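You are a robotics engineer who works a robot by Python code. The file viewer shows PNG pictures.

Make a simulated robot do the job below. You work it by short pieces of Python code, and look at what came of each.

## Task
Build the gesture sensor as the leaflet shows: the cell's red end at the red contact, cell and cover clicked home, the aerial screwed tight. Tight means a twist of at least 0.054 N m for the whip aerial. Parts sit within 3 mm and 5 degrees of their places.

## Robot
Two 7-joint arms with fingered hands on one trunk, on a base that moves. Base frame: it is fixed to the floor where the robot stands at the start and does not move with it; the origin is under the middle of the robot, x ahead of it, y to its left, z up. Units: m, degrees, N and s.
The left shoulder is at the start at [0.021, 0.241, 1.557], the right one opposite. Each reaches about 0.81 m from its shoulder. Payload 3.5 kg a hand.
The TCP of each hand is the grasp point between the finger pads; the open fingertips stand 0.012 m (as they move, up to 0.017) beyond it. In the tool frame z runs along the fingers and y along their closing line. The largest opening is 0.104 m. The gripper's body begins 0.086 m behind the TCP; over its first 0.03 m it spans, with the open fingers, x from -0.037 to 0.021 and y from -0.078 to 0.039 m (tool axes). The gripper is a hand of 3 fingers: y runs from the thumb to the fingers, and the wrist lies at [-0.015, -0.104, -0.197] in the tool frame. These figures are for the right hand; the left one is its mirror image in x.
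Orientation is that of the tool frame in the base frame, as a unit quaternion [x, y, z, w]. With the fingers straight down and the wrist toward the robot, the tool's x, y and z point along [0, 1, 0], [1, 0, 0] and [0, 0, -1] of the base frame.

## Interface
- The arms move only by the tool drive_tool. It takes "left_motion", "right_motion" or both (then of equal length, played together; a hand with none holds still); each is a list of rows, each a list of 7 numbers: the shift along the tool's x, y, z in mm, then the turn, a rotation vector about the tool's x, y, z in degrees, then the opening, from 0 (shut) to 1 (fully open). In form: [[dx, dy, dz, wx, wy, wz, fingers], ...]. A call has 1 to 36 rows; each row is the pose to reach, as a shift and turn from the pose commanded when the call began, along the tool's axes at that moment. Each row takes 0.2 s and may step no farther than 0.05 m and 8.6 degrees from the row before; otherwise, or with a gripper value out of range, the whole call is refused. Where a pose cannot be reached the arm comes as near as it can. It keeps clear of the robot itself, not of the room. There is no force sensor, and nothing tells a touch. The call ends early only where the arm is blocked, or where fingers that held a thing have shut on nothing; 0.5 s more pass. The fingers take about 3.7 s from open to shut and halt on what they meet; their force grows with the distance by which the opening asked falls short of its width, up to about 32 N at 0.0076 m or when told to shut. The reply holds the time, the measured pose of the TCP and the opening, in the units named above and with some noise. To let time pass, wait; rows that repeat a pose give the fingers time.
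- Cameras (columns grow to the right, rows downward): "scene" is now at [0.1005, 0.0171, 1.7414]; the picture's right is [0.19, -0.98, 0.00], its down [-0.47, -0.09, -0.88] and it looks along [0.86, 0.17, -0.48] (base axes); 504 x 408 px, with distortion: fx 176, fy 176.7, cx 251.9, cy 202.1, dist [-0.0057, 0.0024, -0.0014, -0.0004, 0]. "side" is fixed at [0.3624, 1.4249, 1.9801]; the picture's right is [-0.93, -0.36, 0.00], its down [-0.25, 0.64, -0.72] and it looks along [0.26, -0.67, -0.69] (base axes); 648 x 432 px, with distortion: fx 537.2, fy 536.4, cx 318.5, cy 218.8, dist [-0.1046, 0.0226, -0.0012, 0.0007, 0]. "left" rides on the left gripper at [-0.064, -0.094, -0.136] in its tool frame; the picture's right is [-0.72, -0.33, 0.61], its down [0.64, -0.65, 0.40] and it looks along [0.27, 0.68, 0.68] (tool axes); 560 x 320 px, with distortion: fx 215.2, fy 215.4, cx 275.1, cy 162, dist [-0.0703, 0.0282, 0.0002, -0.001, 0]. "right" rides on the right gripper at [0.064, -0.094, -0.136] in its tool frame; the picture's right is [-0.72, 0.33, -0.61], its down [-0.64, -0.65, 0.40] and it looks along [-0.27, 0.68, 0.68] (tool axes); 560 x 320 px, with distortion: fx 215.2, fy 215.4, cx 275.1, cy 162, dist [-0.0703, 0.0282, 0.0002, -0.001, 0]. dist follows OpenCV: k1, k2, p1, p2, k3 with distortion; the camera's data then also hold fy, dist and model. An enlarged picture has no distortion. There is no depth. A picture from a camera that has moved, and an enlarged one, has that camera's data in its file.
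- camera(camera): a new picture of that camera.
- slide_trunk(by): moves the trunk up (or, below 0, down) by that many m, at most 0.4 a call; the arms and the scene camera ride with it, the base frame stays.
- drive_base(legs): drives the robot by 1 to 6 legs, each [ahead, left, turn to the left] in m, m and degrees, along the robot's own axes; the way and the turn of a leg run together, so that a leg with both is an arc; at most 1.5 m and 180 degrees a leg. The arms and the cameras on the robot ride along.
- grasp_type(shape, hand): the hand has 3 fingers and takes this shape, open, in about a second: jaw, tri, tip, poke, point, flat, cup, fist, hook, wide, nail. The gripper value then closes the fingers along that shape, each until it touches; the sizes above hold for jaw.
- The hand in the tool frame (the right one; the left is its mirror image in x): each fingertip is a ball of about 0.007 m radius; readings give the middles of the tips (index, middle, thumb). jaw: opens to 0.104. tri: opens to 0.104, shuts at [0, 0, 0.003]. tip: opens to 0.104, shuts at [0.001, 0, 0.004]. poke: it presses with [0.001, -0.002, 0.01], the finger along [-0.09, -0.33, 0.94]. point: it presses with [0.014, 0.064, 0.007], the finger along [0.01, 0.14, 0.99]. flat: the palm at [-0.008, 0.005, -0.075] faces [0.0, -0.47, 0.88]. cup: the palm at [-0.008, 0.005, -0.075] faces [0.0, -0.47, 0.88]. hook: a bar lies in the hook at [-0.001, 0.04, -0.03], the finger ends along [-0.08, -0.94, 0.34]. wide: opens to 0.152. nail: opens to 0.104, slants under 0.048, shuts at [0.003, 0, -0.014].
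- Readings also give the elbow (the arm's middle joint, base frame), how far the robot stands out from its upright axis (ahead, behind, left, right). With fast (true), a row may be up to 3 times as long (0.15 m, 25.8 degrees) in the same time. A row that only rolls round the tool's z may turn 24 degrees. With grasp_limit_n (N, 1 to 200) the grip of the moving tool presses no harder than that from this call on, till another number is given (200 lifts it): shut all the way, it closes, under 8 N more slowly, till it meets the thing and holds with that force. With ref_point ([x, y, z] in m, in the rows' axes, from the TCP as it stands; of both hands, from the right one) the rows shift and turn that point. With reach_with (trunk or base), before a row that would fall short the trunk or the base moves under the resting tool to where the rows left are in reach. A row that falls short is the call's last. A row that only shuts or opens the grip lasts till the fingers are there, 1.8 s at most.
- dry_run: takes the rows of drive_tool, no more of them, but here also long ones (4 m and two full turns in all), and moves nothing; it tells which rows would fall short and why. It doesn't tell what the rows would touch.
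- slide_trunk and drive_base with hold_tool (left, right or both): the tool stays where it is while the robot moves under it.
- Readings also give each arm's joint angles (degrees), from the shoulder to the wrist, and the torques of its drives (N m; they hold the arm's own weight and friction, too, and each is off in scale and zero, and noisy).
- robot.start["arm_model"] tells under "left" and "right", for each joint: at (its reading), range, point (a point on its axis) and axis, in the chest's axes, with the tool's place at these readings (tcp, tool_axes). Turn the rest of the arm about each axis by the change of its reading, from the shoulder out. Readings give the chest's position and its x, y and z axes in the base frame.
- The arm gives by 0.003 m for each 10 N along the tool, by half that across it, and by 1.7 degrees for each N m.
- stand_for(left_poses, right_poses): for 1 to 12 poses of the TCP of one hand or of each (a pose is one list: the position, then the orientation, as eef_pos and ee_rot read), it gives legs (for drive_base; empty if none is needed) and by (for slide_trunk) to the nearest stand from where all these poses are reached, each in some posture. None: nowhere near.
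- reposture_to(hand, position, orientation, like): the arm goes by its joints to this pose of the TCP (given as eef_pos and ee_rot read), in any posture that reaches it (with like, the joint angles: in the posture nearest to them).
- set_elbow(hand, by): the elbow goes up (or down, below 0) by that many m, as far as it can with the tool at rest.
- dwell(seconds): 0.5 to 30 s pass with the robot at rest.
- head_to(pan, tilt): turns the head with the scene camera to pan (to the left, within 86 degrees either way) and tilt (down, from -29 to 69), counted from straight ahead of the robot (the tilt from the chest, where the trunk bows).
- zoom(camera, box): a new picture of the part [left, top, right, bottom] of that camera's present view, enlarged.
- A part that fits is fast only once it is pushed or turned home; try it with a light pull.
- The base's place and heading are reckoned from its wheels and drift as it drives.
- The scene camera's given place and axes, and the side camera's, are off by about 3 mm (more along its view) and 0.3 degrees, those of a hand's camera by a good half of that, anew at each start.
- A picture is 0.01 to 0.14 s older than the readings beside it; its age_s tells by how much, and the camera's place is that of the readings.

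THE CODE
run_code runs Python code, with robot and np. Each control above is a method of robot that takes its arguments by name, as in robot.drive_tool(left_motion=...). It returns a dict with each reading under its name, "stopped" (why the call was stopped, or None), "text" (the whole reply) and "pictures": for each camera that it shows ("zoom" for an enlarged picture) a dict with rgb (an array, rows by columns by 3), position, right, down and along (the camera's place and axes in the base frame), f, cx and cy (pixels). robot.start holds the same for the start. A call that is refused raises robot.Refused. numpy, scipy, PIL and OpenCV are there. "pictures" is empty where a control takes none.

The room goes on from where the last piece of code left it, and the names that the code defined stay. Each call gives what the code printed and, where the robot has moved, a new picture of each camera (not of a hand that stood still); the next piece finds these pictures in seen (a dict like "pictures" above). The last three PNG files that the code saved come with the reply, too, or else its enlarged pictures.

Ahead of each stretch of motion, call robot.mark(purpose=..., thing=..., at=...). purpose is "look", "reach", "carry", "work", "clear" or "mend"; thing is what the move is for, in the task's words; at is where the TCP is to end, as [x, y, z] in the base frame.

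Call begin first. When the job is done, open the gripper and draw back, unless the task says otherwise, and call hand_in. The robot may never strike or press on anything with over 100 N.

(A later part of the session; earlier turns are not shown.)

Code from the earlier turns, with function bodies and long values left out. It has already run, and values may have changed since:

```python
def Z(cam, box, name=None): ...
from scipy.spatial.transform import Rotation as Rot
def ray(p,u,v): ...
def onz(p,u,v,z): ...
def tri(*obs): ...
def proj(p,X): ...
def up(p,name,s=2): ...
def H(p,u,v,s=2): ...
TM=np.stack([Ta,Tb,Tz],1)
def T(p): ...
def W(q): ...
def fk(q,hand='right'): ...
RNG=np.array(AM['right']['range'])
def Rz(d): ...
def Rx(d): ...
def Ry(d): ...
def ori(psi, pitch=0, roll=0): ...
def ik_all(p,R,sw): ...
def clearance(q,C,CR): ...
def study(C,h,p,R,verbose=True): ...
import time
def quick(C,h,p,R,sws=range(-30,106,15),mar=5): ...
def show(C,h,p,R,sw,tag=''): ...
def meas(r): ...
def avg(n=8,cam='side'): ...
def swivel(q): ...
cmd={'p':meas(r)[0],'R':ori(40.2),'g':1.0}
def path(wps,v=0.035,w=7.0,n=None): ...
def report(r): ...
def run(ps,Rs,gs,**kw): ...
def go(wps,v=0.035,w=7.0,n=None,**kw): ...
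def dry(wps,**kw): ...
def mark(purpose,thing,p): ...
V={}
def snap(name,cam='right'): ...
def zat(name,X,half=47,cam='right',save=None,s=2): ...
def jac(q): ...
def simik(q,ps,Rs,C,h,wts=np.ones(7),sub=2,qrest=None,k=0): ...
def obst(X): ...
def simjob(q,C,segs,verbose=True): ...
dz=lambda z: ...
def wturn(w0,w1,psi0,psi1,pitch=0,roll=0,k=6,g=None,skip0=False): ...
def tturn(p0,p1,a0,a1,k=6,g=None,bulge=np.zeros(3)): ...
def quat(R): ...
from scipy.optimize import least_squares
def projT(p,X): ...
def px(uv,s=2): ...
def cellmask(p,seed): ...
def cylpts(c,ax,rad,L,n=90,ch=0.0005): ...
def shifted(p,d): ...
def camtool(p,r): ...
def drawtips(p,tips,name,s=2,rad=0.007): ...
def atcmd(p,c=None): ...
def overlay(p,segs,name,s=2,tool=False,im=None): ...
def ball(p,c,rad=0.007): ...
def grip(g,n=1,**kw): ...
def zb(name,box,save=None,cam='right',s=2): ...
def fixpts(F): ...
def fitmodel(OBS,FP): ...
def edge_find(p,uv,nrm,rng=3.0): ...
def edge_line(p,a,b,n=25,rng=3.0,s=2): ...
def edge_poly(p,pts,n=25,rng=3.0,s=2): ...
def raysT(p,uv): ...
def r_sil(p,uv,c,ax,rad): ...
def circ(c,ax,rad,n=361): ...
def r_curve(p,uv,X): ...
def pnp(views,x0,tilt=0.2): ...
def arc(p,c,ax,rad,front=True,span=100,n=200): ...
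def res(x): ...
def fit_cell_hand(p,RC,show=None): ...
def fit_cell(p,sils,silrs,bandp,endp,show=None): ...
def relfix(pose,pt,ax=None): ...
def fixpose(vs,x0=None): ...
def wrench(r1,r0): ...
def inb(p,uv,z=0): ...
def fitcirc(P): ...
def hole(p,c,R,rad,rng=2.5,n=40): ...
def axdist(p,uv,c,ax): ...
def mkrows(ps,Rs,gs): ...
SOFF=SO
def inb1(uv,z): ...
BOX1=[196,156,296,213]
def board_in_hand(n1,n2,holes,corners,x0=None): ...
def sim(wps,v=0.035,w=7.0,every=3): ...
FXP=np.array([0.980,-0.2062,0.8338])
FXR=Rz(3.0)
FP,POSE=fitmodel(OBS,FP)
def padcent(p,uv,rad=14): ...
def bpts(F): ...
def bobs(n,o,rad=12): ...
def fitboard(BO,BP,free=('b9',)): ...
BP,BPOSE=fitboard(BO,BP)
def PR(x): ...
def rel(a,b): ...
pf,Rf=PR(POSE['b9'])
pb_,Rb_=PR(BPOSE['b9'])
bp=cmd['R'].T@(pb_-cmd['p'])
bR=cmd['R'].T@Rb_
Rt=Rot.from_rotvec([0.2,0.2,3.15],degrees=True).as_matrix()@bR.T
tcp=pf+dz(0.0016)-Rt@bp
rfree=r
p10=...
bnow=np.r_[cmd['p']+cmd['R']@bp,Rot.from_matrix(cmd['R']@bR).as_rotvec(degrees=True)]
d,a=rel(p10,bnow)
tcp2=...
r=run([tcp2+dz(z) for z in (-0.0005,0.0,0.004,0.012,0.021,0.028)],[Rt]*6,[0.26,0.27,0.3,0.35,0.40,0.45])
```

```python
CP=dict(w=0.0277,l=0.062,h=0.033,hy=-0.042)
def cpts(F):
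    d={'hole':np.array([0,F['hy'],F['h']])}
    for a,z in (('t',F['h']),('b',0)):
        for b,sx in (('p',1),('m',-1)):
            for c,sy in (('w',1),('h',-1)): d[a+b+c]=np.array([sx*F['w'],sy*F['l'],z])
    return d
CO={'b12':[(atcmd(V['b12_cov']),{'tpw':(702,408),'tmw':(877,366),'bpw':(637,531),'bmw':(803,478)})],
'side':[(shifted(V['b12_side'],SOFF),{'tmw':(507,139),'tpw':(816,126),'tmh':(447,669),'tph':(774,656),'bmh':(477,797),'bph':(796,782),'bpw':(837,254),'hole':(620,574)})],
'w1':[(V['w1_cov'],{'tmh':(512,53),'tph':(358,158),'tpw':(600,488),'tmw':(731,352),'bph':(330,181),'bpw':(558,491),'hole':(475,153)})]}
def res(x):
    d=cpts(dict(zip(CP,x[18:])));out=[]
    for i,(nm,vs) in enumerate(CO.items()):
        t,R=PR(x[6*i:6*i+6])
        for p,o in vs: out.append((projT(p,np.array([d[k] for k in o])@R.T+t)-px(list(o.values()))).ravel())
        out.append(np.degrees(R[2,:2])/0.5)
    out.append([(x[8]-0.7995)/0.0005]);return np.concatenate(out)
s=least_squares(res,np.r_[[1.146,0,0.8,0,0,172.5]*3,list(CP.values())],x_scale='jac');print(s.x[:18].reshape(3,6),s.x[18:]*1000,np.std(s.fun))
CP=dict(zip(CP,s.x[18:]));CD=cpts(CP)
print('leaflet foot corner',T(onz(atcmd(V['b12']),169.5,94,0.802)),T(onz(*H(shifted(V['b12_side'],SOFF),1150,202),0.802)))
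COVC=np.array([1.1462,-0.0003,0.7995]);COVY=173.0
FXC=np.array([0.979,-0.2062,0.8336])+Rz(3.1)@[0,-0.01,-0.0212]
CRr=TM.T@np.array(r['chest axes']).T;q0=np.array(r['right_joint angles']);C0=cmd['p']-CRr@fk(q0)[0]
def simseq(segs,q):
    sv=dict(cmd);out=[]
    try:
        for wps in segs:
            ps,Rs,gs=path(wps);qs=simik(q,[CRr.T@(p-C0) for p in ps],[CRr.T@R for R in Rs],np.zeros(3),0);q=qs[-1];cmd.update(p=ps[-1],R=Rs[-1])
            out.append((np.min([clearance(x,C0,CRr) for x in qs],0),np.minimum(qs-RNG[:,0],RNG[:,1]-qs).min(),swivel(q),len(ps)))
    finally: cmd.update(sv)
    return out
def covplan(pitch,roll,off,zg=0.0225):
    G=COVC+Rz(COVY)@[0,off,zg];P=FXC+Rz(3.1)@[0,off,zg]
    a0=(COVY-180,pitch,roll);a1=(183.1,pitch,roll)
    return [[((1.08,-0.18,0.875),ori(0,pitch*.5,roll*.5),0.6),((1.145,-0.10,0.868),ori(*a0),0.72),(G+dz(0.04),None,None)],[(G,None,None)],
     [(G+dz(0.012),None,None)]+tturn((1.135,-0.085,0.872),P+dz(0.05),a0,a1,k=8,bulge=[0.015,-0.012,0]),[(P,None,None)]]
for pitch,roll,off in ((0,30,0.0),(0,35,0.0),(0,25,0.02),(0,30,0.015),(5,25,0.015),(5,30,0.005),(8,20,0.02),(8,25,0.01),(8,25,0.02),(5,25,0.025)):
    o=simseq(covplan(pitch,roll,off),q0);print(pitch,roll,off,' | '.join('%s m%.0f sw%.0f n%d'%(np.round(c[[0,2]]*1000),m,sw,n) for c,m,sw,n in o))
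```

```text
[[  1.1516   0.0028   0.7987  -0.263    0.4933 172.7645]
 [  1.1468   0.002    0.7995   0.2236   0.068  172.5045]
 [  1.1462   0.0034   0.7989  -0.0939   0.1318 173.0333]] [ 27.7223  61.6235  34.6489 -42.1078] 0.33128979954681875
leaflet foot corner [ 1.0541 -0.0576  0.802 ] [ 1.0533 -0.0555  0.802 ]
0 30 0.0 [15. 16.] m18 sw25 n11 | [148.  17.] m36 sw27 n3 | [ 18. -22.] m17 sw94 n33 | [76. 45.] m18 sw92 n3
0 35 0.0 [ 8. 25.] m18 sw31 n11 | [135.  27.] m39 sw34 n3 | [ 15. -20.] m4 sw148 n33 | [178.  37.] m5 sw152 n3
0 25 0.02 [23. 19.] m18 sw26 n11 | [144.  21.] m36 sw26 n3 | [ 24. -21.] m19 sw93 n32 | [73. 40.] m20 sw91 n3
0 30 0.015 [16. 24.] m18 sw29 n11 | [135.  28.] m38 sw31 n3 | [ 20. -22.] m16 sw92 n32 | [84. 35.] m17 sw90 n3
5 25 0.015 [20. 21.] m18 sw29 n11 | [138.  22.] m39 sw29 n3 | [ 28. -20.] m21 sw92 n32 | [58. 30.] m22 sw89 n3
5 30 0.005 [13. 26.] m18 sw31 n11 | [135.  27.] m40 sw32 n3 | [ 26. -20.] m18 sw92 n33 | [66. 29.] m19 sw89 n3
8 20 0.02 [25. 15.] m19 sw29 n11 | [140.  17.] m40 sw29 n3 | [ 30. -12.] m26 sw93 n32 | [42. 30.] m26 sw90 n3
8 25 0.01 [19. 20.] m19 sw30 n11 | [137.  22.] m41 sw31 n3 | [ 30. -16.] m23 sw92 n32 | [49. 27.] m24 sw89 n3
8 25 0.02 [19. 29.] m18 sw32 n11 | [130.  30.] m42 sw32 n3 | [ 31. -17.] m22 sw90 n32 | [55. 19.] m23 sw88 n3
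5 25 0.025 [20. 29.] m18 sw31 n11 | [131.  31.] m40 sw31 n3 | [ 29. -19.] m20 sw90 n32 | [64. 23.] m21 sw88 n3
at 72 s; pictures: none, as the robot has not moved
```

```python
OFF=np.array([0.006,0.013,-0.004]);COVC=np.array([1.148,0.0025,0.799]);COVY=172.9
PITCH,ROLL,GOFF,ZG=5,25,0.022,0.0225
G=COVC+Rz(COVY)@[0,GOFF,ZG];P=FXC+Rz(3.1)@[0,GOFF,ZG];a0=np.array([COVY-180,PITCH,ROLL]);a1=np.array([183.1,PITCH,ROLL])
appr=[((1.07,-0.18,0.872),ori(0,2,6),0.6),((1.15,-0.10,0.862),ori(*a0),0.72),(G+dz(0.034),None,None)]
sv=dict(cmd);q=q0
for wps in (appr,[(G,None,None)]):
    ps,Rs,gs=path(wps);qs=simik(q,[CRr.T@(p-C0) for p in ps],[CRr.T@R for R in Rs],np.zeros(3),0);q=qs[-1];cmd.update(p=ps[-1],R=Rs[-1]);print(np.min([clearance(x,C0,CRr) for x in qs],0))
qG=q;cG=dict(cmd);cmd.update(sv)
covT=np.array([ori(*a0).T@(COVC+Rz(COVY)@np.array([sx*0.028,y,z])-G) for sx in (1,0,-1) for y in np.linspace(-0.062,0.062,7) for z in (0,0.035)])
def covclear(p,R):
    X=p+covT@R.T
    aer=np.sqrt((X[:,0]-1.203)**2+(X[:,1]+0.233)**2+np.maximum(0,X[:,2]-0.895)**2)-0.008
    L=(X-FXC)@Rz(3.1);fixd=np.linalg.norm(np.maximum(0,np.abs(L-[0,0,0])-[0.028,0.062,0.031]),axis=1)
    return min(obst(X).min(),aer.min()),fixd.min()
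def turnwps(x):
    return [(G+dz(0.012),None,None)]+[(np.array([x[2*i],x[2*i+1],z]),ori(psi,PITCH,ROLL),None) for i,(psi,z) in enumerate(((25,0.855),(60,0.868),(100,0.878),(145,0.885)))]+[(P+dz(0.05),ori(*a1),None)]
def evalturn(x,verbose=False):
    sv=dict(cmd);cmd.update(cG)
    try: ps,Rs,gs=path(turnwps(x),w=7.5)
    finally: cmd.update(sv)
    qs=simik(qG,[CRr.T@(p-C0) for p in ps],[CRr.T@R for R in Rs],np.zeros(3),0)
    cl=np.array([np.r_[clearance(q,C0,CRr),covclear(p,R)] for q,p,R in zip(qs,ps,Rs)]);cl[:,4]+=0.018
    if verbose:
        for i in range(0,len(ps),2): print(i,ps[i],np.round(qs[i]).astype(int),round(swivel(qs[i])),np.round(cl[i]*1000))
    return np.log(np.exp(-cl/0.004).sum())*0.004+0.04*np.linalg.norm(np.diff(ps,axis=0),axis=1).sum()+0.1*np.linalg.norm(np.diff(ps,2,axis=0),axis=1).sum()
from scipy.optimize import minimize
t0=time.time();x0=np.array([1.13,-0.05,1.08,-0.09,1.03,-0.12,0.99,-0.15])
s=minimize(evalturn,x0,method='BFGS',options=dict(maxiter=14,eps=1e-4));print(s.x,s.fun,time.time()-t0);XT=s.x;evalturn(XT,True)
```

```text
[0.0378 0.1485 0.0227]
[0.1466 0.1532 0.0253]
[ 1.148  -0.0441  1.1355 -0.0798  1.0973 -0.1185  1.034  -0.1608] -0.004483532862520456 10.553168773651123
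0 [ 1.1453 -0.0193  0.8333] [ -8  15  15  81  20 -37  38] 28 [148. 153.  26.  72. 164.]
2 [ 1.1462 -0.0249  0.8461] [ -9  27   7  79  39 -35  26] 45 [106. 149.  43.  68. 164.]
4 [ 1.1478 -0.0394  0.8529] [ -7  39  -2  73  68 -33   2] 63 [ 77. 145.  47.  53. 165.]
6 [ 1.1466 -0.0535  0.8593] [ -2  43  -5  65  88 -41 -25] 66 [ 79. 148.  66.  38. 164.]
8 [ 1.1408 -0.0691  0.8648] [  4  44  -5  56  94 -54 -45] 65 [ 89. 158.  93.  37. 142.]
10 [ 1.1329 -0.0842  0.8693] [ 11  45  -9  46  96 -66 -61] 64 [103. 142. 119.  38. 107.]
12 [ 1.1202 -0.0987  0.8734] [ 18  45 -13  39  94 -76 -74] 64 [117. 125. 112.  50.  69.]
14 [ 1.104  -0.1129  0.8768] [ 22  45 -18  36  91 -84 -85] 65 [125. 117.  93.  83.  40.]
16 [ 1.0863 -0.1271  0.8798] [ 22  46 -22  39  88 -89 -93] 68 [126. 117.  77. 104.  32.]
18 [ 1.0655 -0.1411  0.8828] [ 19  47 -25  48  86 -93 -99] 72 [118. 128.  72. 103.  35.]
20 [ 1.0434 -0.155   0.8848] [  15   50  -28   59   83  -95 -103] 76 [102. 150.  76. 101.  37.]
22 [ 1.0219 -0.1684  0.885 ] [  11   52  -32   69   80  -96 -107] 81 [ 87. 179.  70. 108.  37.]
24 [ 1.0003 -0.1815  0.885 ] [   8   55  -35   79   75  -96 -111] 85 [ 72. 217.  63. 100.  37.]
26 [ 0.982  -0.1921  0.8849] [   5   57  -39   88   70  -95 -114] 89 [ 60. 254.  29. 104.  37.]
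at 72 s; pictures: none, as the robot has not moved
```

```python
sim(appr,v=0.028,every=1);d=dry(appr,v=0.028)
if 'every row' in d['text']:
    mark('reach','cover',G)
    r=go(appr,v=0.028)
    snap('v1');zat('v1_a',COVC+dz(0.02),half=130,save='a.png');zat('v1_side',np.array([1.12,-0.02,0.88])-SOFF,half=80,cam='side',save='b.png');
```

```text
0 [ 0.9887 -0.1982  0.8764] [-48  11  24 115   8 -38  30] sw 67 [0.042 0.31  0.096]
1 [ 1.0072 -0.1965  0.8757] [-45  14  25 113  11 -39  31] sw 65 [0.039 0.291 0.085]
2 [ 1.0335 -0.1914  0.8744] [-41  17  25 109  14 -41  31] sw 62 [0.038 0.265 0.071]
3 [ 1.0577 -0.1843  0.8729] [-37  20  24 106  17 -42  32] sw 60 [0.039 0.24  0.059]
4 [ 1.0802 -0.1757  0.8712] [-34  22  24 102  21 -42  32] sw 58 [0.042 0.217 0.052]
5 [ 1.1046 -0.1611  0.869 ] [-29  25  23  97  26 -41  32] sw 56 [0.049 0.193 0.048]
6 [ 1.1276 -0.1418  0.8666] [-24  26  21  92  30 -40  33] sw 53 [0.06  0.17  0.047]
7 [ 1.1443 -0.12    0.8641] [-20  26  20  88  33 -38  33] sw 49 [0.073 0.154 0.049]
8 [ 1.15   -0.0978  0.8618] [-17  24  19  86  34 -37  34] sw 45 [0.086 0.148 0.047]
9 [ 1.1498 -0.0741  0.8596] [-14  22  18  86  30 -39  36] sw 40 [0.103 0.149 0.04 ]
10 [ 1.1485 -0.0477  0.8575] [-12  19  17  86  25 -40  37] sw 34 [0.122 0.15  0.04 ]
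11 [ 1.1466 -0.029   0.8562] [-10  17  16  86  21 -41  39] sw 30 [0.135 0.152 0.032]
12 [ 1.1453 -0.0193  0.8555] [ -9  15  16  86  19 -41  39] sw 28 [0.142 0.153 0.023]
min [0.0375 0.1485 0.0227]
every row is in reach
right fingertips at the last pose, as now bent (base frame): [[1.005, 0.61, 0.852], [1.011, 0.595, 0.845], [0.953, 0.578, 0.855]]
t 74.6 stopped None | cmd [ 1.1453 -0.0193  0.8555] err mm [-2.  -0.4 -1.1] rot err [ 0.28 -0.05 -0.11] w 0.0725
  q [-9.1, 15.0, 16.4, 86.5, 19.7, -41.3, 38.5] sw 27 elbow [ 0.7901 -0.2037  1.1076] chest [0.5863 0.051  1.3975]
  tau [6.4, 4.56, 0.82, 3.92, 0.25, 0.78, -0.17] tips [[0.0059, 0.0443, 0.0041], [-0.0109, 0.0439, 0.0046], [0.0002, -0.0449, 0.0034]]
at 75 s; pictures: scene, right, side, a.png, b.png
```

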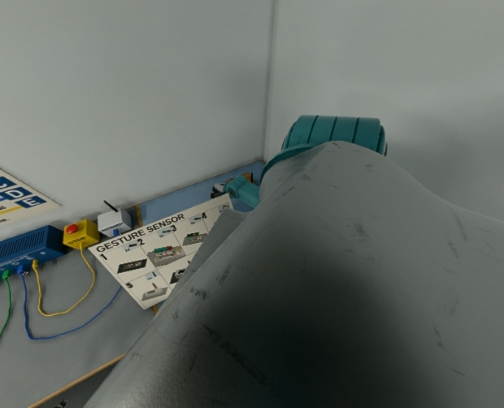

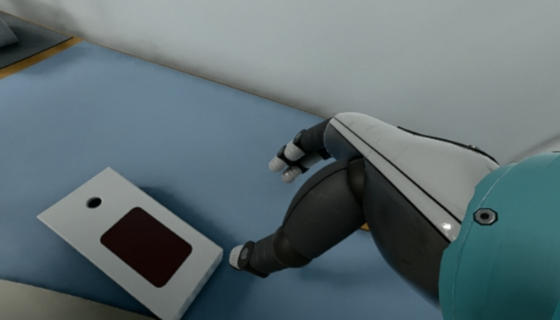

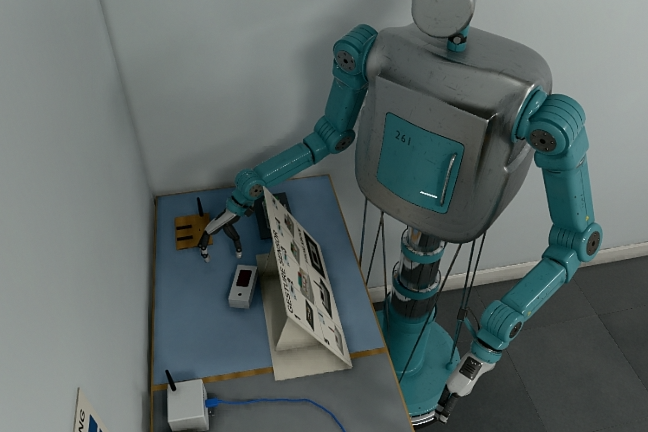

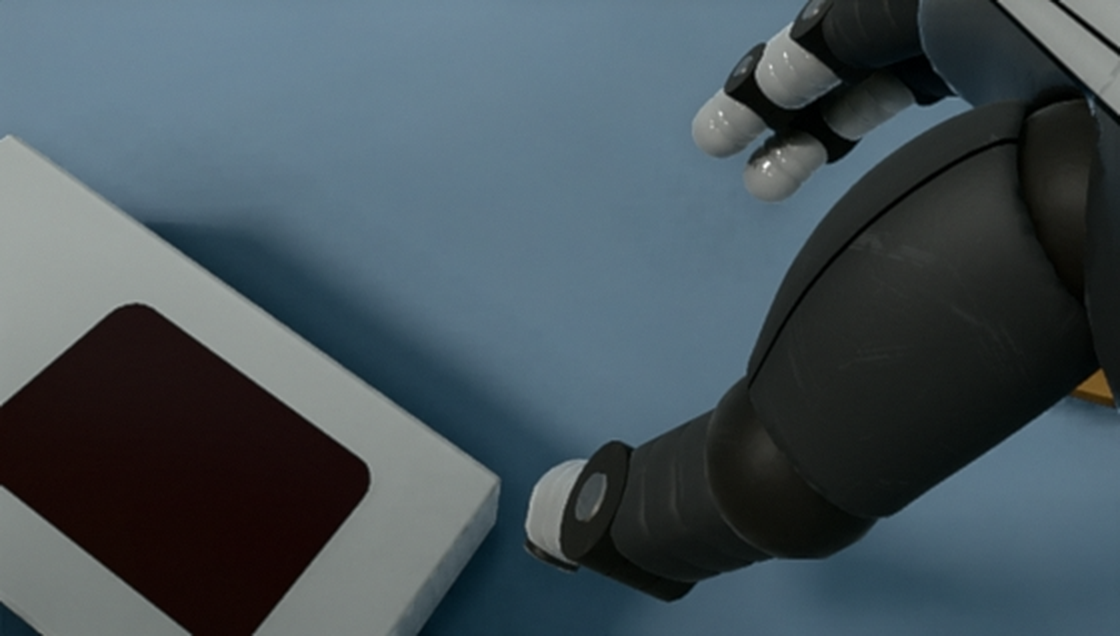

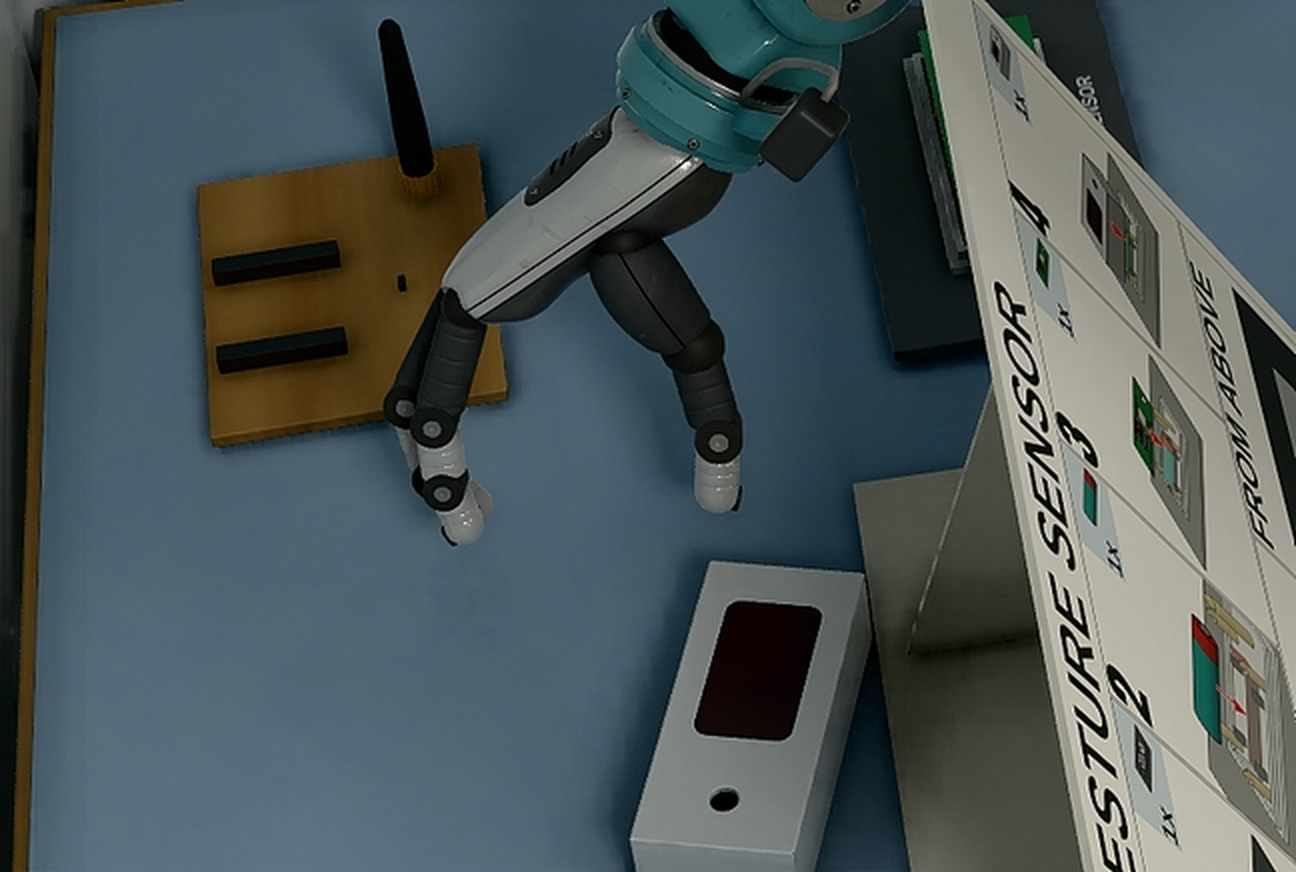

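```python
zb('v1_b',[20,155,300,320],'a.png');zat('v1_side2',np.array([1.07,0.06,0.84])-SOFF,half=45,cam='side',save='b.png')
pl=Z('side',[235,180,325,245]);up(pl,'c.png')
```

```text
at 75 s; pictures: a.png, b.png, c.png
```

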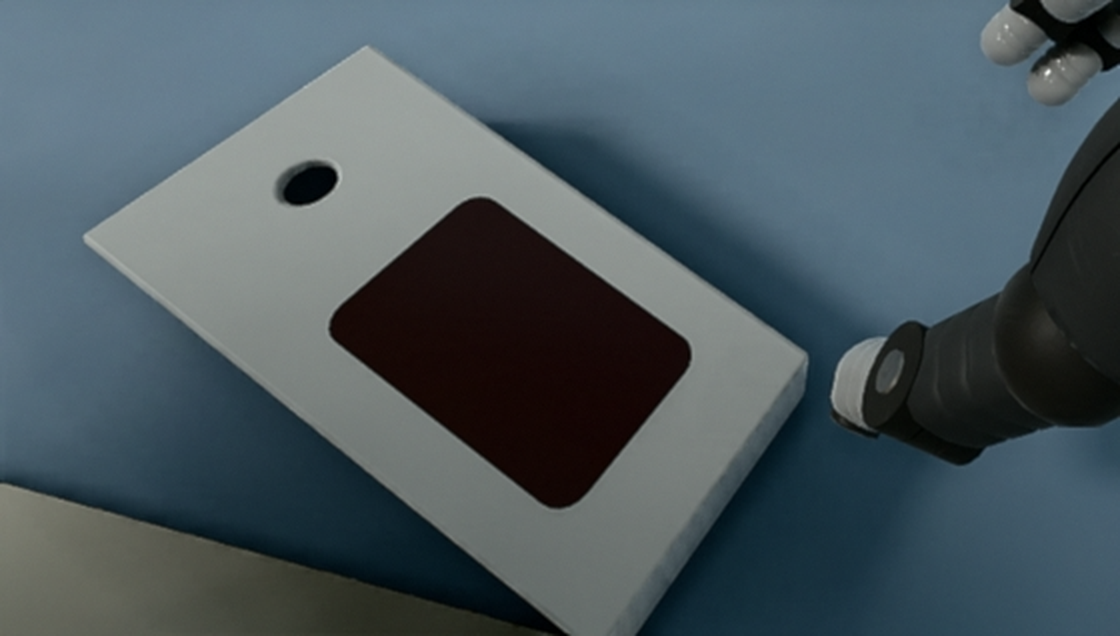

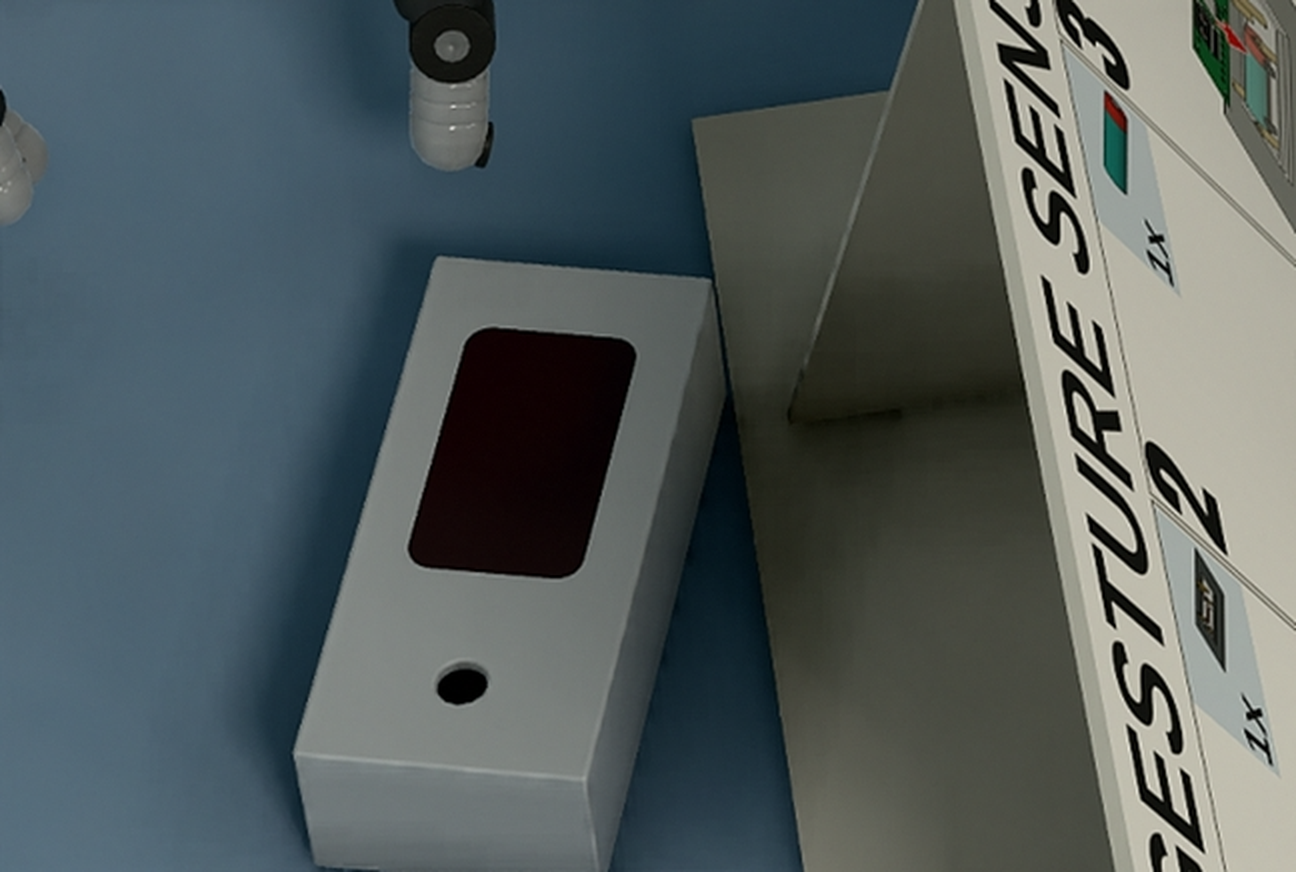

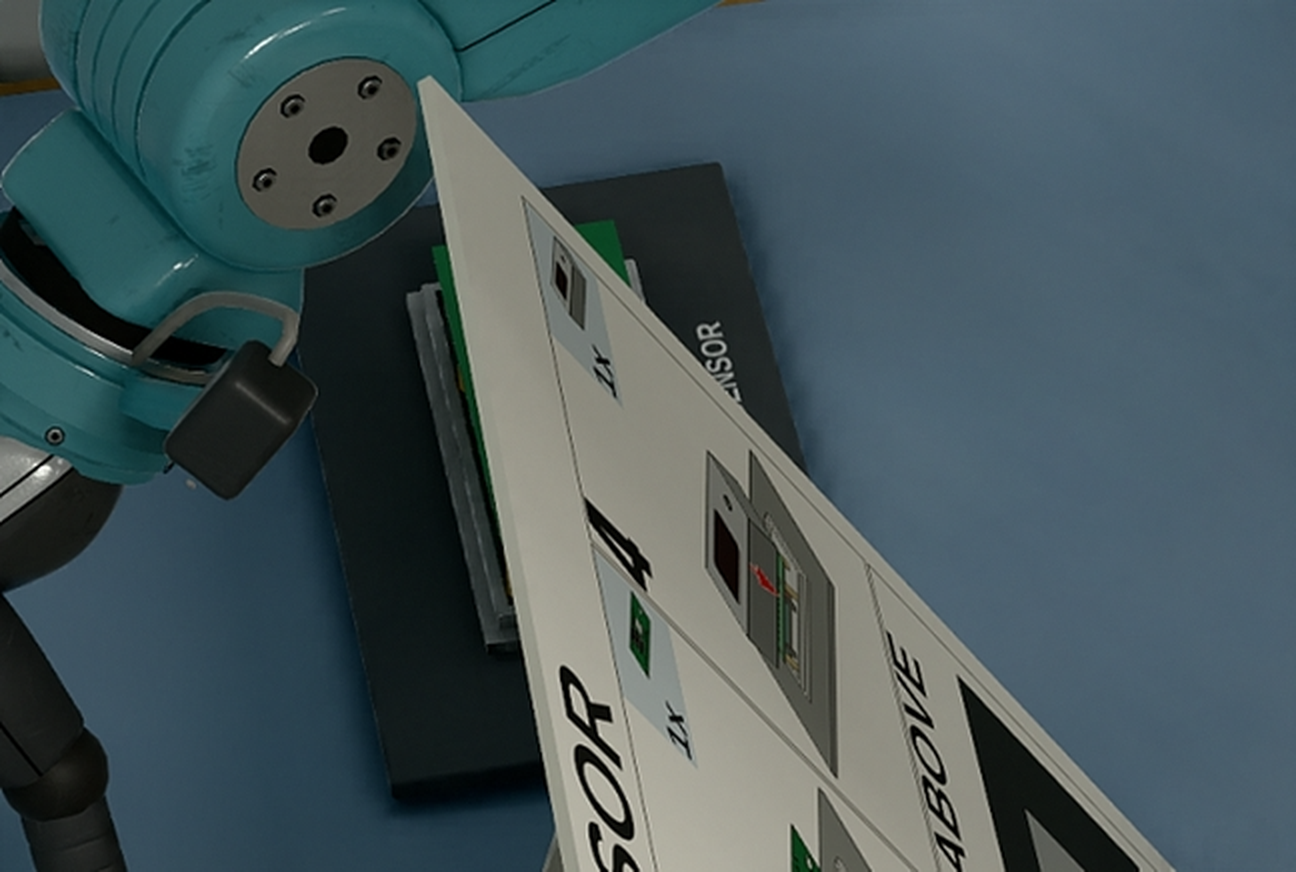

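```python
def covpose(vs,x0,tilt=0.4):
    def res(x):
        R=Rot.from_rotvec([x[3],x[4],0],degrees=True).as_matrix()@Rz(x[5])
        return np.concatenate([(projT(p,np.array([CD[k] for k in o])@R.T+x[:3])-px(list(o.values()))).ravel() for p,o in vs]+[x[3:5]/tilt*0.5])
    s=least_squares(res,x0,x_scale='jac',loss='soft_l1');print('cover',s.x,np.std(s.fun));return s.x
ps2=shifted(V['v1_side2'],SOFF)
c1=covpose([(atcmd(V['v1_b']),{'tmh':(367,43),'tph':(82,236),'tmw':(809,356),'hole':(308,183),'bmw':(805,393)})],[1.1,0.06,0.8,0,0,160])
c2=covpose([(ps2,{'tmw':(436,256),'tpw':(711,279),'tmh':(293,752),'tph':(586,779),'hole':(462,682),'bmh':(316,866)})],[1.1,0.06,0.8,0,0,160])
sb=T(onz(*H(ps2,788,418),0.802));print('strut foot',sb)
def onB(p,uv,B):
    o,d=raysT(p,px([uv]));return o+d[0]*(B-o[1])/d[0,1]
print('strut up',onB(ps2,(920,0),sb[1]),'corner',onB(shifted(pl,SOFF),(424,80),-0.055))
def obst(X):
    X=np.atleast_2d(X);wall=X[:,1]+0.399;back=1.366-X[:,0]
    def rect(a0,z0,a1,z1,b0,b1):
        v=np.array([a1-a0,z1-z0]);t=np.clip(((X[:,0]-a0)*v[0]+(X[:,2]-z0)*v[1])/(v@v),0,1)
        return np.sqrt((X[:,0]-a0-t*v[0])**2+(X[:,2]-z0-t*v[1])**2+(X[:,1]-np.clip(X[:,1],b0,b1))**2)
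    leaf=rect(0.865,0.803,1.012,1.067,-0.055,0.363)-0.002
    dplane=np.maximum(0,(X[:,0]-1.043)*0.951+(X[:,2]-0.802)*0.31);under=np.maximum(0,-(X[:,0]-0.865)*0.874+(X[:,2]-0.803)*0.486)
    strut=np.sqrt(np.maximum(dplane,under)**2+(X[:,1]-sb[1])**2)-0.002
    return np.stack([wall,back,np.minimum(leaf,strut)],1)
def handsph(w):
    h=w/2+0.007;pip=0.034+0.5*h
    S=[[0.062,-0.098,-0.14,0.016],[0.058,-0.108,-0.152,0.018],[-0.015,-0.066,-0.147,0.034],[-0.006,-0.03,-0.112,0.028],[-0.004,0.0,-0.088,0.026],[-0.003,0.02,-0.072,0.024],[0.002,-0.037,-0.07,0.017],[0,-0.025-0.45*h,-0.045,0.012],[0,-0.012-0.8*h,-0.015,0.01],[0,-h,0.003,0.009]]
    for x in (0.007,-0.012): S+=[[x,pip,-0.027,0.01],[x,(pip+0.03)/2,-0.05,0.01],[x,h,0.004,0.009]]
    return np.array(S)
COVC=(c1[:3]+c2[:3])/2;COVC[2]=0.799;COVY=(c1[5]+c2[5])/2
def posecl(p,R,C=None):
    C=C0 if C is None else C;out=[]
    for sw in range(0,121,15):
        qs=ik_all(CRr.T@(p-C),CRr.T@R,sw)
        if not qs: return 'unreach'
        q=qs[0];m=np.minimum(q-RNG[:,0],RNG[:,1]-q).min()
        out.append('%3.0f'%(clearance(q,C,CRr).min()*1000) if m>4 else '  x')
    return ' '.join(out)+' q4=%.0f'%q[3]
for tag,dpsi,wd,lst in (('across0',-180,0.07,((5,25,0.045),(10,30,0.045),(12,40,0.045),(15,35,0.04),(15,45,0.03))),('across180',0,0.07,((0,25,0.03),(8,10,0.0),(8,20,0.0),(8,20,0.025),(8,10,0.04),(12,10,-0.01))),('length',-90,0.14,((0,0,0),(0,10,0),(0,15,0),(0,20,0),(0,25,0),(4,15,0),(4,20,0)))):
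    HAND=handsph(wd)
    for pitch,roll,off in lst:
        rl=-roll if tag=='across180' else roll
        G=COVC+Rz(COVY)@[0,off,0.022];P=FXC+Rz(3.1)@[0,off,0.022]
        print(tag,pitch,rl,off,'| pick',posecl(G,ori(COVY+dpsi,pitch,rl)),'| above',posecl(G+dz(0.035),ori(COVY+dpsi,pitch,rl)),'| place',posecl(P,ori(3.1+dpsi,pitch,rl)),'| above',posecl(P+dz(0.045),ori(3.1+dpsi,pitch,rl)))
```

```text
cover [  1.0976   0.0691   0.8021  -0.0531  -0.2749 163.687 ] 0.46732535774257966
cover [  1.0987   0.0666   0.7973  -0.1123   0.1098 163.208 ] 0.2564783970506977
strut foot [1.0429 0.0284 0.802 ]
strut up [1.0095 0.0284 0.9168] corner [ 1.0125 -0.055   1.0631]
across0 5 25 0.045 | pick -41 -41 -41 -41 -41 -41 -41 -41   x q4=88 | above -24 -24 -24 -24 -24 -24 -24 -24   x q4=97 | place   x   x   x   9  14  16  18  18  18 q4=76 | above   x   x   x   x   x   7   7   7   7 q4=88
across0 10 30 0.045 | pick -35 -35 -35 -35 -35 -35 -35 -35   x q4=87 | above -32 -32 -32 -32 -32 -32 -32 -32   x q4=96 | place   x   x   x  -6  -2   0   2   2   1 q4=79 | above   x   x   x   x   x -12  -9  -9  -9 q4=90
across0 12 40 0.045 | pick -10 -10 -10 -10 -10 -10 -10   x   x q4=83 | above -12 -12 -12 -12 -12 -12 -12   x   x q4=93 | place   x   x   x   x -15 -11  -8  -8 -11 q4=72 | above   x   x   x   x   x -22 -19 -14 -13 q4=85
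across0 15 35 0.04 | pick -19 -19 -19 -19 -19 -19 -19 -19   x q4=84 | above -26 -26 -26 -26 -26 -26 -26 -26   x q4=94 | place -37   x   x -16 -13 -11 -10  -9 -10 q4=80 | above   x   x   x   x   x -26 -24 -22 -20 q4=91
across0 15 45 0.03 | pick  -9  -7  -7  -7  -7  -7   x   x  -7 q4=80 | above -13 -13 -13 -13 -13 -13 -13   x -13 q4=90 | place -32   x   x -19 -14 -10  -8  -7 -10 q4=71 | above   x   x   x   x   x -20 -19 -18 -16 q4=84
across180 0 -25 0.03 | pick   x  -3  -3  -2  -2  -2  -2   x   x q4=33 | above -13   4   4   4   4   4   4   4   4 q4=50 | place   x  42  42  42  36  16  11  21  42 q4=106 | above   x  63  63  56  21  -1  -6   4  29 q4=117
across180 8 -10 0.0 | pick -18 -13  -6   5  18  31  33  33  33 q4=36 | above -16 -11  -0  16  34  37  37  37  37 q4=52 | place   x  80  80  80  56  17 -11 -26 -27 q4=107 | above   x  94  94  94  46   4 -26 -42 -43 q4=117
across180 8 -20 0.0 | pick -35 -29 -14   2  17  24  24  24  24 q4=44 | above -26 -20  -2  16  31  31  31  31  31 q4=57 | place   x  61  61  61  45  12  -8 -14  -5 q4=107 | above   x  76  76  76  33  -2 -24 -30 -21 q4=118
across180 8 -20 0.025 | pick -31 -17  -3   3   3   3   3   3   3 q4=50 | above -29 -14   4   8   8   8   8   8   8 q4=62 | place   x  45  45  45  37  11  -2   1  18 q4=108 | above   x  64  64  64  24  -5 -18 -16   2 q4=119
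across180 8 -10 0.04 | pick -35 -27 -10  -6  -6  -6  -6  -6  -5 q4=49 | above -24 -16  -2  -2  -2  -2  -2  -2  -2 q4=61 | place   x  53  53  53  41   9  -9 -13  -2 q4=109 | above   x  72  72  72  29  -5 -25 -29 -18 q4=119
across180 12 -10 -0.01 | pick -26 -22 -13  -1  13  29  41  41  41 q4=42 | above -18 -15  -5  11  30  46  46  46  46 q4=56 | place   x  85  85  85  53  14 -14 -29 -29 q4=106 | above   x  97  97  92  42   0 -29 -44 -45 q4=116
length 0 0 0 | pick -31 -23 -13  -5   2   8  13  17  20 q4=70 | above -42 -29 -17  -6   2   9   9   9   9 q4=80 | place  21  21  21  21  21  21  21   x   x q4=100 | above  33  33  33  33  33  14  10   x   x q4=110
length 0 10 0 | pick -24 -11   1  12  20  29  34  39   x q4=60 | above -30 -14   1  14  25  28  28  28  28 q4=71 | place  38  38  38  38  38  26   x   x  38 q4=103 | above  32  32  32  32  27   8   x   x  32 q4=113
length 0 15 0 | pick -23  -8   6  18  27  35  39  39   x q4=53 | above -22  -6   8  22  35  38  38  38   x q4=65 | place  35  35  35  35  35  24   x   x  35 q4=103 | above  33  33  33  33  25   7   x   x  33 q4=114
length 0 20 0 | pick -18  -3   9  19  29  38  38  38   x q4=44 | above -19  -3  14  29  41  47  47  47   x q4=58 | place  33  33  33  33  33   x   x  32  33 q4=103 | above  37  37  37  37  25   6   x  14  37 q4=114
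length 0 25 0 | pick -14  -4   7  18  27  35  38  38   x q4=30 | above -15   3  18  32  45  47  47  47   x q4=49 | place  35  35  35  35  35   x   x  33  35 q4=102 | above  42  42  42  42  24   x   x  15  41 q4=114
length 4 15 0 | pick -31 -16  -2  11  23  32  40  40  40 q4=53 | above -31 -14   3  18  31  38  38  38  38 q4=65 | place  45  45  45  45  39  18   x   x  38 q4=105 | above  45  45  45  45  24   1   x   x  22 q4=115
length 4 20 0 | pick -26 -11   3  14  25  35  40  40   x q4=44 | above -25  -9   8  25  39  48  48  48  48 q4=58 | place  45  45  45  45  39  18   x   x  38 q4=105 | above   x  48  48  48  24   1   x   x  22 q4=116
at 75 s; pictures: none, as the robot has not moved
```

```python
PITCH,ROLL,GOFF,ZG=9,-8,0.0,0.0235
HAND=handsph(0.07)
G=COVC+Rz(COVY)@[0,GOFF,ZG];P=FXC+Rz(3.1)@[0,GOFF,ZG];a0=np.array([COVY,PITCH,ROLL]);a1=np.array([3.1,PITCH,ROLL])
CRr=TM.T@np.array(r['chest axes']).T;q0=np.array(r['right_joint angles']);C0=cmd['p']-CRr@fk(q0)[0]
def boxd(X,c,yaw,half): return np.linalg.norm(np.maximum(0,np.abs((X-c)@Rz(yaw))-half),axis=1)
def handcov(p,R):
    X=p+HAND[:,:3]@R.T;return (boxd(X,COVC,COVY,[0.028,0.062,0.035])-HAND[:,3]).min()
anow=np.array([-7.1,5,25])
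def inwps(x):
    return [(np.array([x[2*i],x[2*i+1],z]),ori(*(anow+(a0-anow)*np.array([t,min(1,t*1.6),min(1,t*1.6)]))),0.68) for i,(t,z) in enumerate(((0.2,0.875),(0.45,0.882),(0.72,0.882)))]+[(G+dz(0.05),ori(*a0),0.68)]
def trace(wps,q,c,w=7.5,v=0.03):
    sv=dict(cmd);cmd.update(c)
    try: ps,Rs,gs=path(wps,w=w,v=v)
    finally: cmd.update(sv)
    return ps,Rs,simik(q,[CRr.T@(p-C0) for p in ps],[CRr.T@R for R in Rs],np.zeros(3),0)
def cost(ps,qs,cl,verbose):
    if verbose:
        for i in list(range(0,len(ps)-1,2))+[len(ps)-1]: print(i,ps[i],np.round(qs[i]).astype(int),round(swivel(qs[i])),np.round(cl[i]*1000))
    return np.log(np.exp(-np.clip(cl,-0.1,1)/0.004).sum())*0.004+0.04*np.linalg.norm(np.diff(ps,axis=0),axis=1).sum()+0.1*np.linalg.norm(np.diff(ps,2,axis=0),axis=1).sum()+1e-4*(np.maximum(0,35-qs[:,3])**2).sum()
def evalin(x,verbose=False):
    ps,Rs,qs=trace(inwps(x),q0,dict(cmd))
    return cost(ps,qs,np.array([np.r_[clearance(q,C0,CRr),handcov(p,R)+0.02] for q,p,R in zip(qs,ps,Rs)]),verbose)
s=minimize(evalin,[1.16,0.0,1.15,0.04,1.12,0.06],method='BFGS',options=dict(maxiter=14,eps=1e-4));XI=s.x;print(XI);evalin(XI,True)
ps,Rs,qs=trace(inwps(XI)+[(G,None,None)],q0,dict(cmd));qG=qs[-1];cG={'p':G,'R':ori(*a0),'g':0};print('grasp',qG,swivel(qG),clearance(qG,C0,CRr))
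covT=np.array([ori(*a0).T@(COVC+Rz(COVY)@np.array([sx*0.028,y,z])-G) for sx in (1,0,-1) for y in np.linspace(-0.062,0.062,7) for z in (0,0.035)])
def turnwps(x):
    return [(G+dz(0.015),None,None)]+[(np.array([x[2*i],x[2*i+1],z]),ori(psi,PITCH,ROLL),None) for i,(psi,z) in enumerate(((135,0.853),(95,0.865),(55,0.878),(22,0.885)))]+[(P+dz(0.05),ori(*a1),None)]
def evalturn(x,verbose=False):
    ps,Rs,qs=trace(turnwps(x),qG,cG)
    cl=np.array([np.r_[clearance(q,C0,CRr),covclear(p,R)] for q,p,R in zip(qs,ps,Rs)]);cl[:,4]+=0.018;cl[:3,3]+=0.02
    return cost(ps,qs,cl,verbose)
s=minimize(evalturn,[1.12,0.04,1.14,-0.02,1.12,-0.09,1.06,-0.17],method='BFGS',options=dict(maxiter=16,eps=1e-4));XT=s.x;print(XT);evalturn(XT,True)
```

```text
[ 1.1638 -0.0142  1.1508  0.0073  1.1263  0.0368]
0 [ 1.1474 -0.0193  0.8572] [ -9  17  15  86  21 -42  37] 29 [139. 152.  23.  39.]
2 [ 1.1564 -0.0182  0.8654] [ -7  26   9  84  32 -43  27] 39 [116. 141.  38.  51.]
4 [ 1.1629 -0.0156  0.8728] [ -3  34   2  80  43 -45  14] 48 [104. 133.  44.  64.]
6 [ 1.1631 -0.0119  0.8769] [  1  38  -4  78  52 -46  -1] 54 [101. 136.  45.  71.]
8 [ 1.1594 -0.0053  0.8799] [  4  41  -9  76  58 -48 -15] 57 [103. 147.  42.  75.]
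10 [1.154  0.0028 0.8817] [  8  42 -14  76  61 -50 -28] 59 [109. 163.  40.  71.]
12 [1.1482 0.0109 0.882 ] [ 11  43 -18  75  65 -53 -42] 60 [115. 180.  42.  58.]
14 [1.1411 0.0198 0.882 ] [ 13  43 -21  74  70 -55 -58] 61 [121. 178.  49.  50.]
16 [1.1329 0.0292 0.882 ] [ 16  43 -24  73  72 -58 -72] 61 [128. 177.  58.  48.]
18 [1.1247 0.0387 0.8819] [ 19  42 -27  72  75 -62 -86] 61 [138. 176.  54.  47.]
20 [1.1162 0.0482 0.8802] [  23   40  -31   67   77  -69 -100] 60 [157. 167.  53.  46.]
22 [1.1074 0.058  0.8768] [  28   38  -35   62   77  -75 -113] 60 [180. 161.  47.  42.]
24 [1.0997 0.0662 0.8732] [  32   35  -38   58   76  -80 -124] 59 [200. 160.  41.  41.]
25 [1.0982 0.0679 0.8725] [  32   35  -39   57   76  -80 -126] 59 [204. 160.  39.  41.]
grasp [  35.7942   26.9094  -40.3624   37.9135   75.2645  -75.0462 -137.2875] 57.26095105373056 [0.2263 0.1601 0.016 ]
[ 1.1139  0.0215  1.0952 -0.0316  1.0668 -0.0776  1.0312 -0.1315]
0 [1.0982 0.0679 0.834 ] [  35   29  -40   44   75  -76 -134] 58 [226. 160.  21.  36. 194.]
2 [1.1034 0.0562 0.8466] [  30   34  -37   53   77  -74 -122] 59 [200. 162.  31.  37. 187.]
4 [1.1135 0.0258 0.852 ] [  23   39  -32   61   79  -68 -110] 63 [159. 166.  37.  30. 162.]
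6 [1.1112 0.0043 0.8572] [ 14  44 -27  70  79 -60 -95] 66 [121. 184.  40.  34. 140.]
8 [ 1.1032 -0.0152  0.8613] [  5  48 -23  79  76 -52 -77] 71 [ 86. 210.  43.  34. 122.]
10 [ 1.0942 -0.0337  0.8655] [ -4  51 -19  87  68 -45 -57] 75 [ 58. 238.  47.  36. 110.]
12 [ 1.0849 -0.0502  0.8706] [-12  51 -14  95  55 -41 -34] 76 [ 39. 251.  36.  37. 107.]
14 [ 1.074  -0.0666  0.8755] [-20  47  -6 101  40 -43 -14] 72 [ 28. 249.  29.  41.  99.]
16 [ 1.0615 -0.0858  0.8796] [-26  39   2 106  28 -49   1] 66 [ 26. 250.  30.  51.  79.]
18 [ 1.0467 -0.1079  0.8833] [-31  31   8 111  18 -54  12] 58 [ 32. 256.  36.  64.  55.]
20 [ 1.0272 -0.1378  0.8852] [-35  24  14 115  10 -58  21] 54 [ 39. 271.  46.  62.  36.]
22 [ 0.9975 -0.1863  0.8858] [-42  18  20 118   8 -57  27] 59 [ 34. 299.  77.  81.  37.]
24 [ 0.9795 -0.2162  0.8859] [-46  15  24 119   7 -55  29] 64 [ 32. 317.  99. 102.  37.]
at 75 s; pictures: none, as the robot has not moved
```

```python
wps=inwps(XI);d=dry(wps+[(G,None,None)],w=7.5,v=0.03)
if 'every row' in d['text']:
    mark('mend','cover',G)
    r=go(wps,w=7.5,v=0.03)
    snap('v2');zat('v2_a',COVC+dz(0.025),half=130,save='a.png');zat('v2_side',np.array([1.08,0.02,0.95])-SOFF,half=130,cam='side',save='b.png');
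```

```text
every row is in reach
right fingertips at the last pose, as now bent (base frame): [[0.856, 0.623, 0.811], [0.851, 0.639, 0.813], [0.938, 0.652, 0.827]]
t 80.1 stopped None | cmd [1.0982 0.0679 0.8725] err mm [-0.6 -0.5 -1. ] rot err [0.15 0.23 0.14] w 0.0696
  q [32.3, 34.0, -37.9, 56.6, 75.4, -81.0, -126.5] sw 58 elbow [ 0.9711 -0.1395  1.1841] chest [0.5864 0.0513 1.3975]
  tau [12.38, 4.88, 2.01, 2.24, 0.56, -0.38, -0.19] tips [[0.0066, 0.043, 0.0045], [-0.0109, 0.0423, 0.0038], [-0.0004, -0.0441, 0.0033]]
at 80 s; pictures: scene, right, side, a.png, b.png
```

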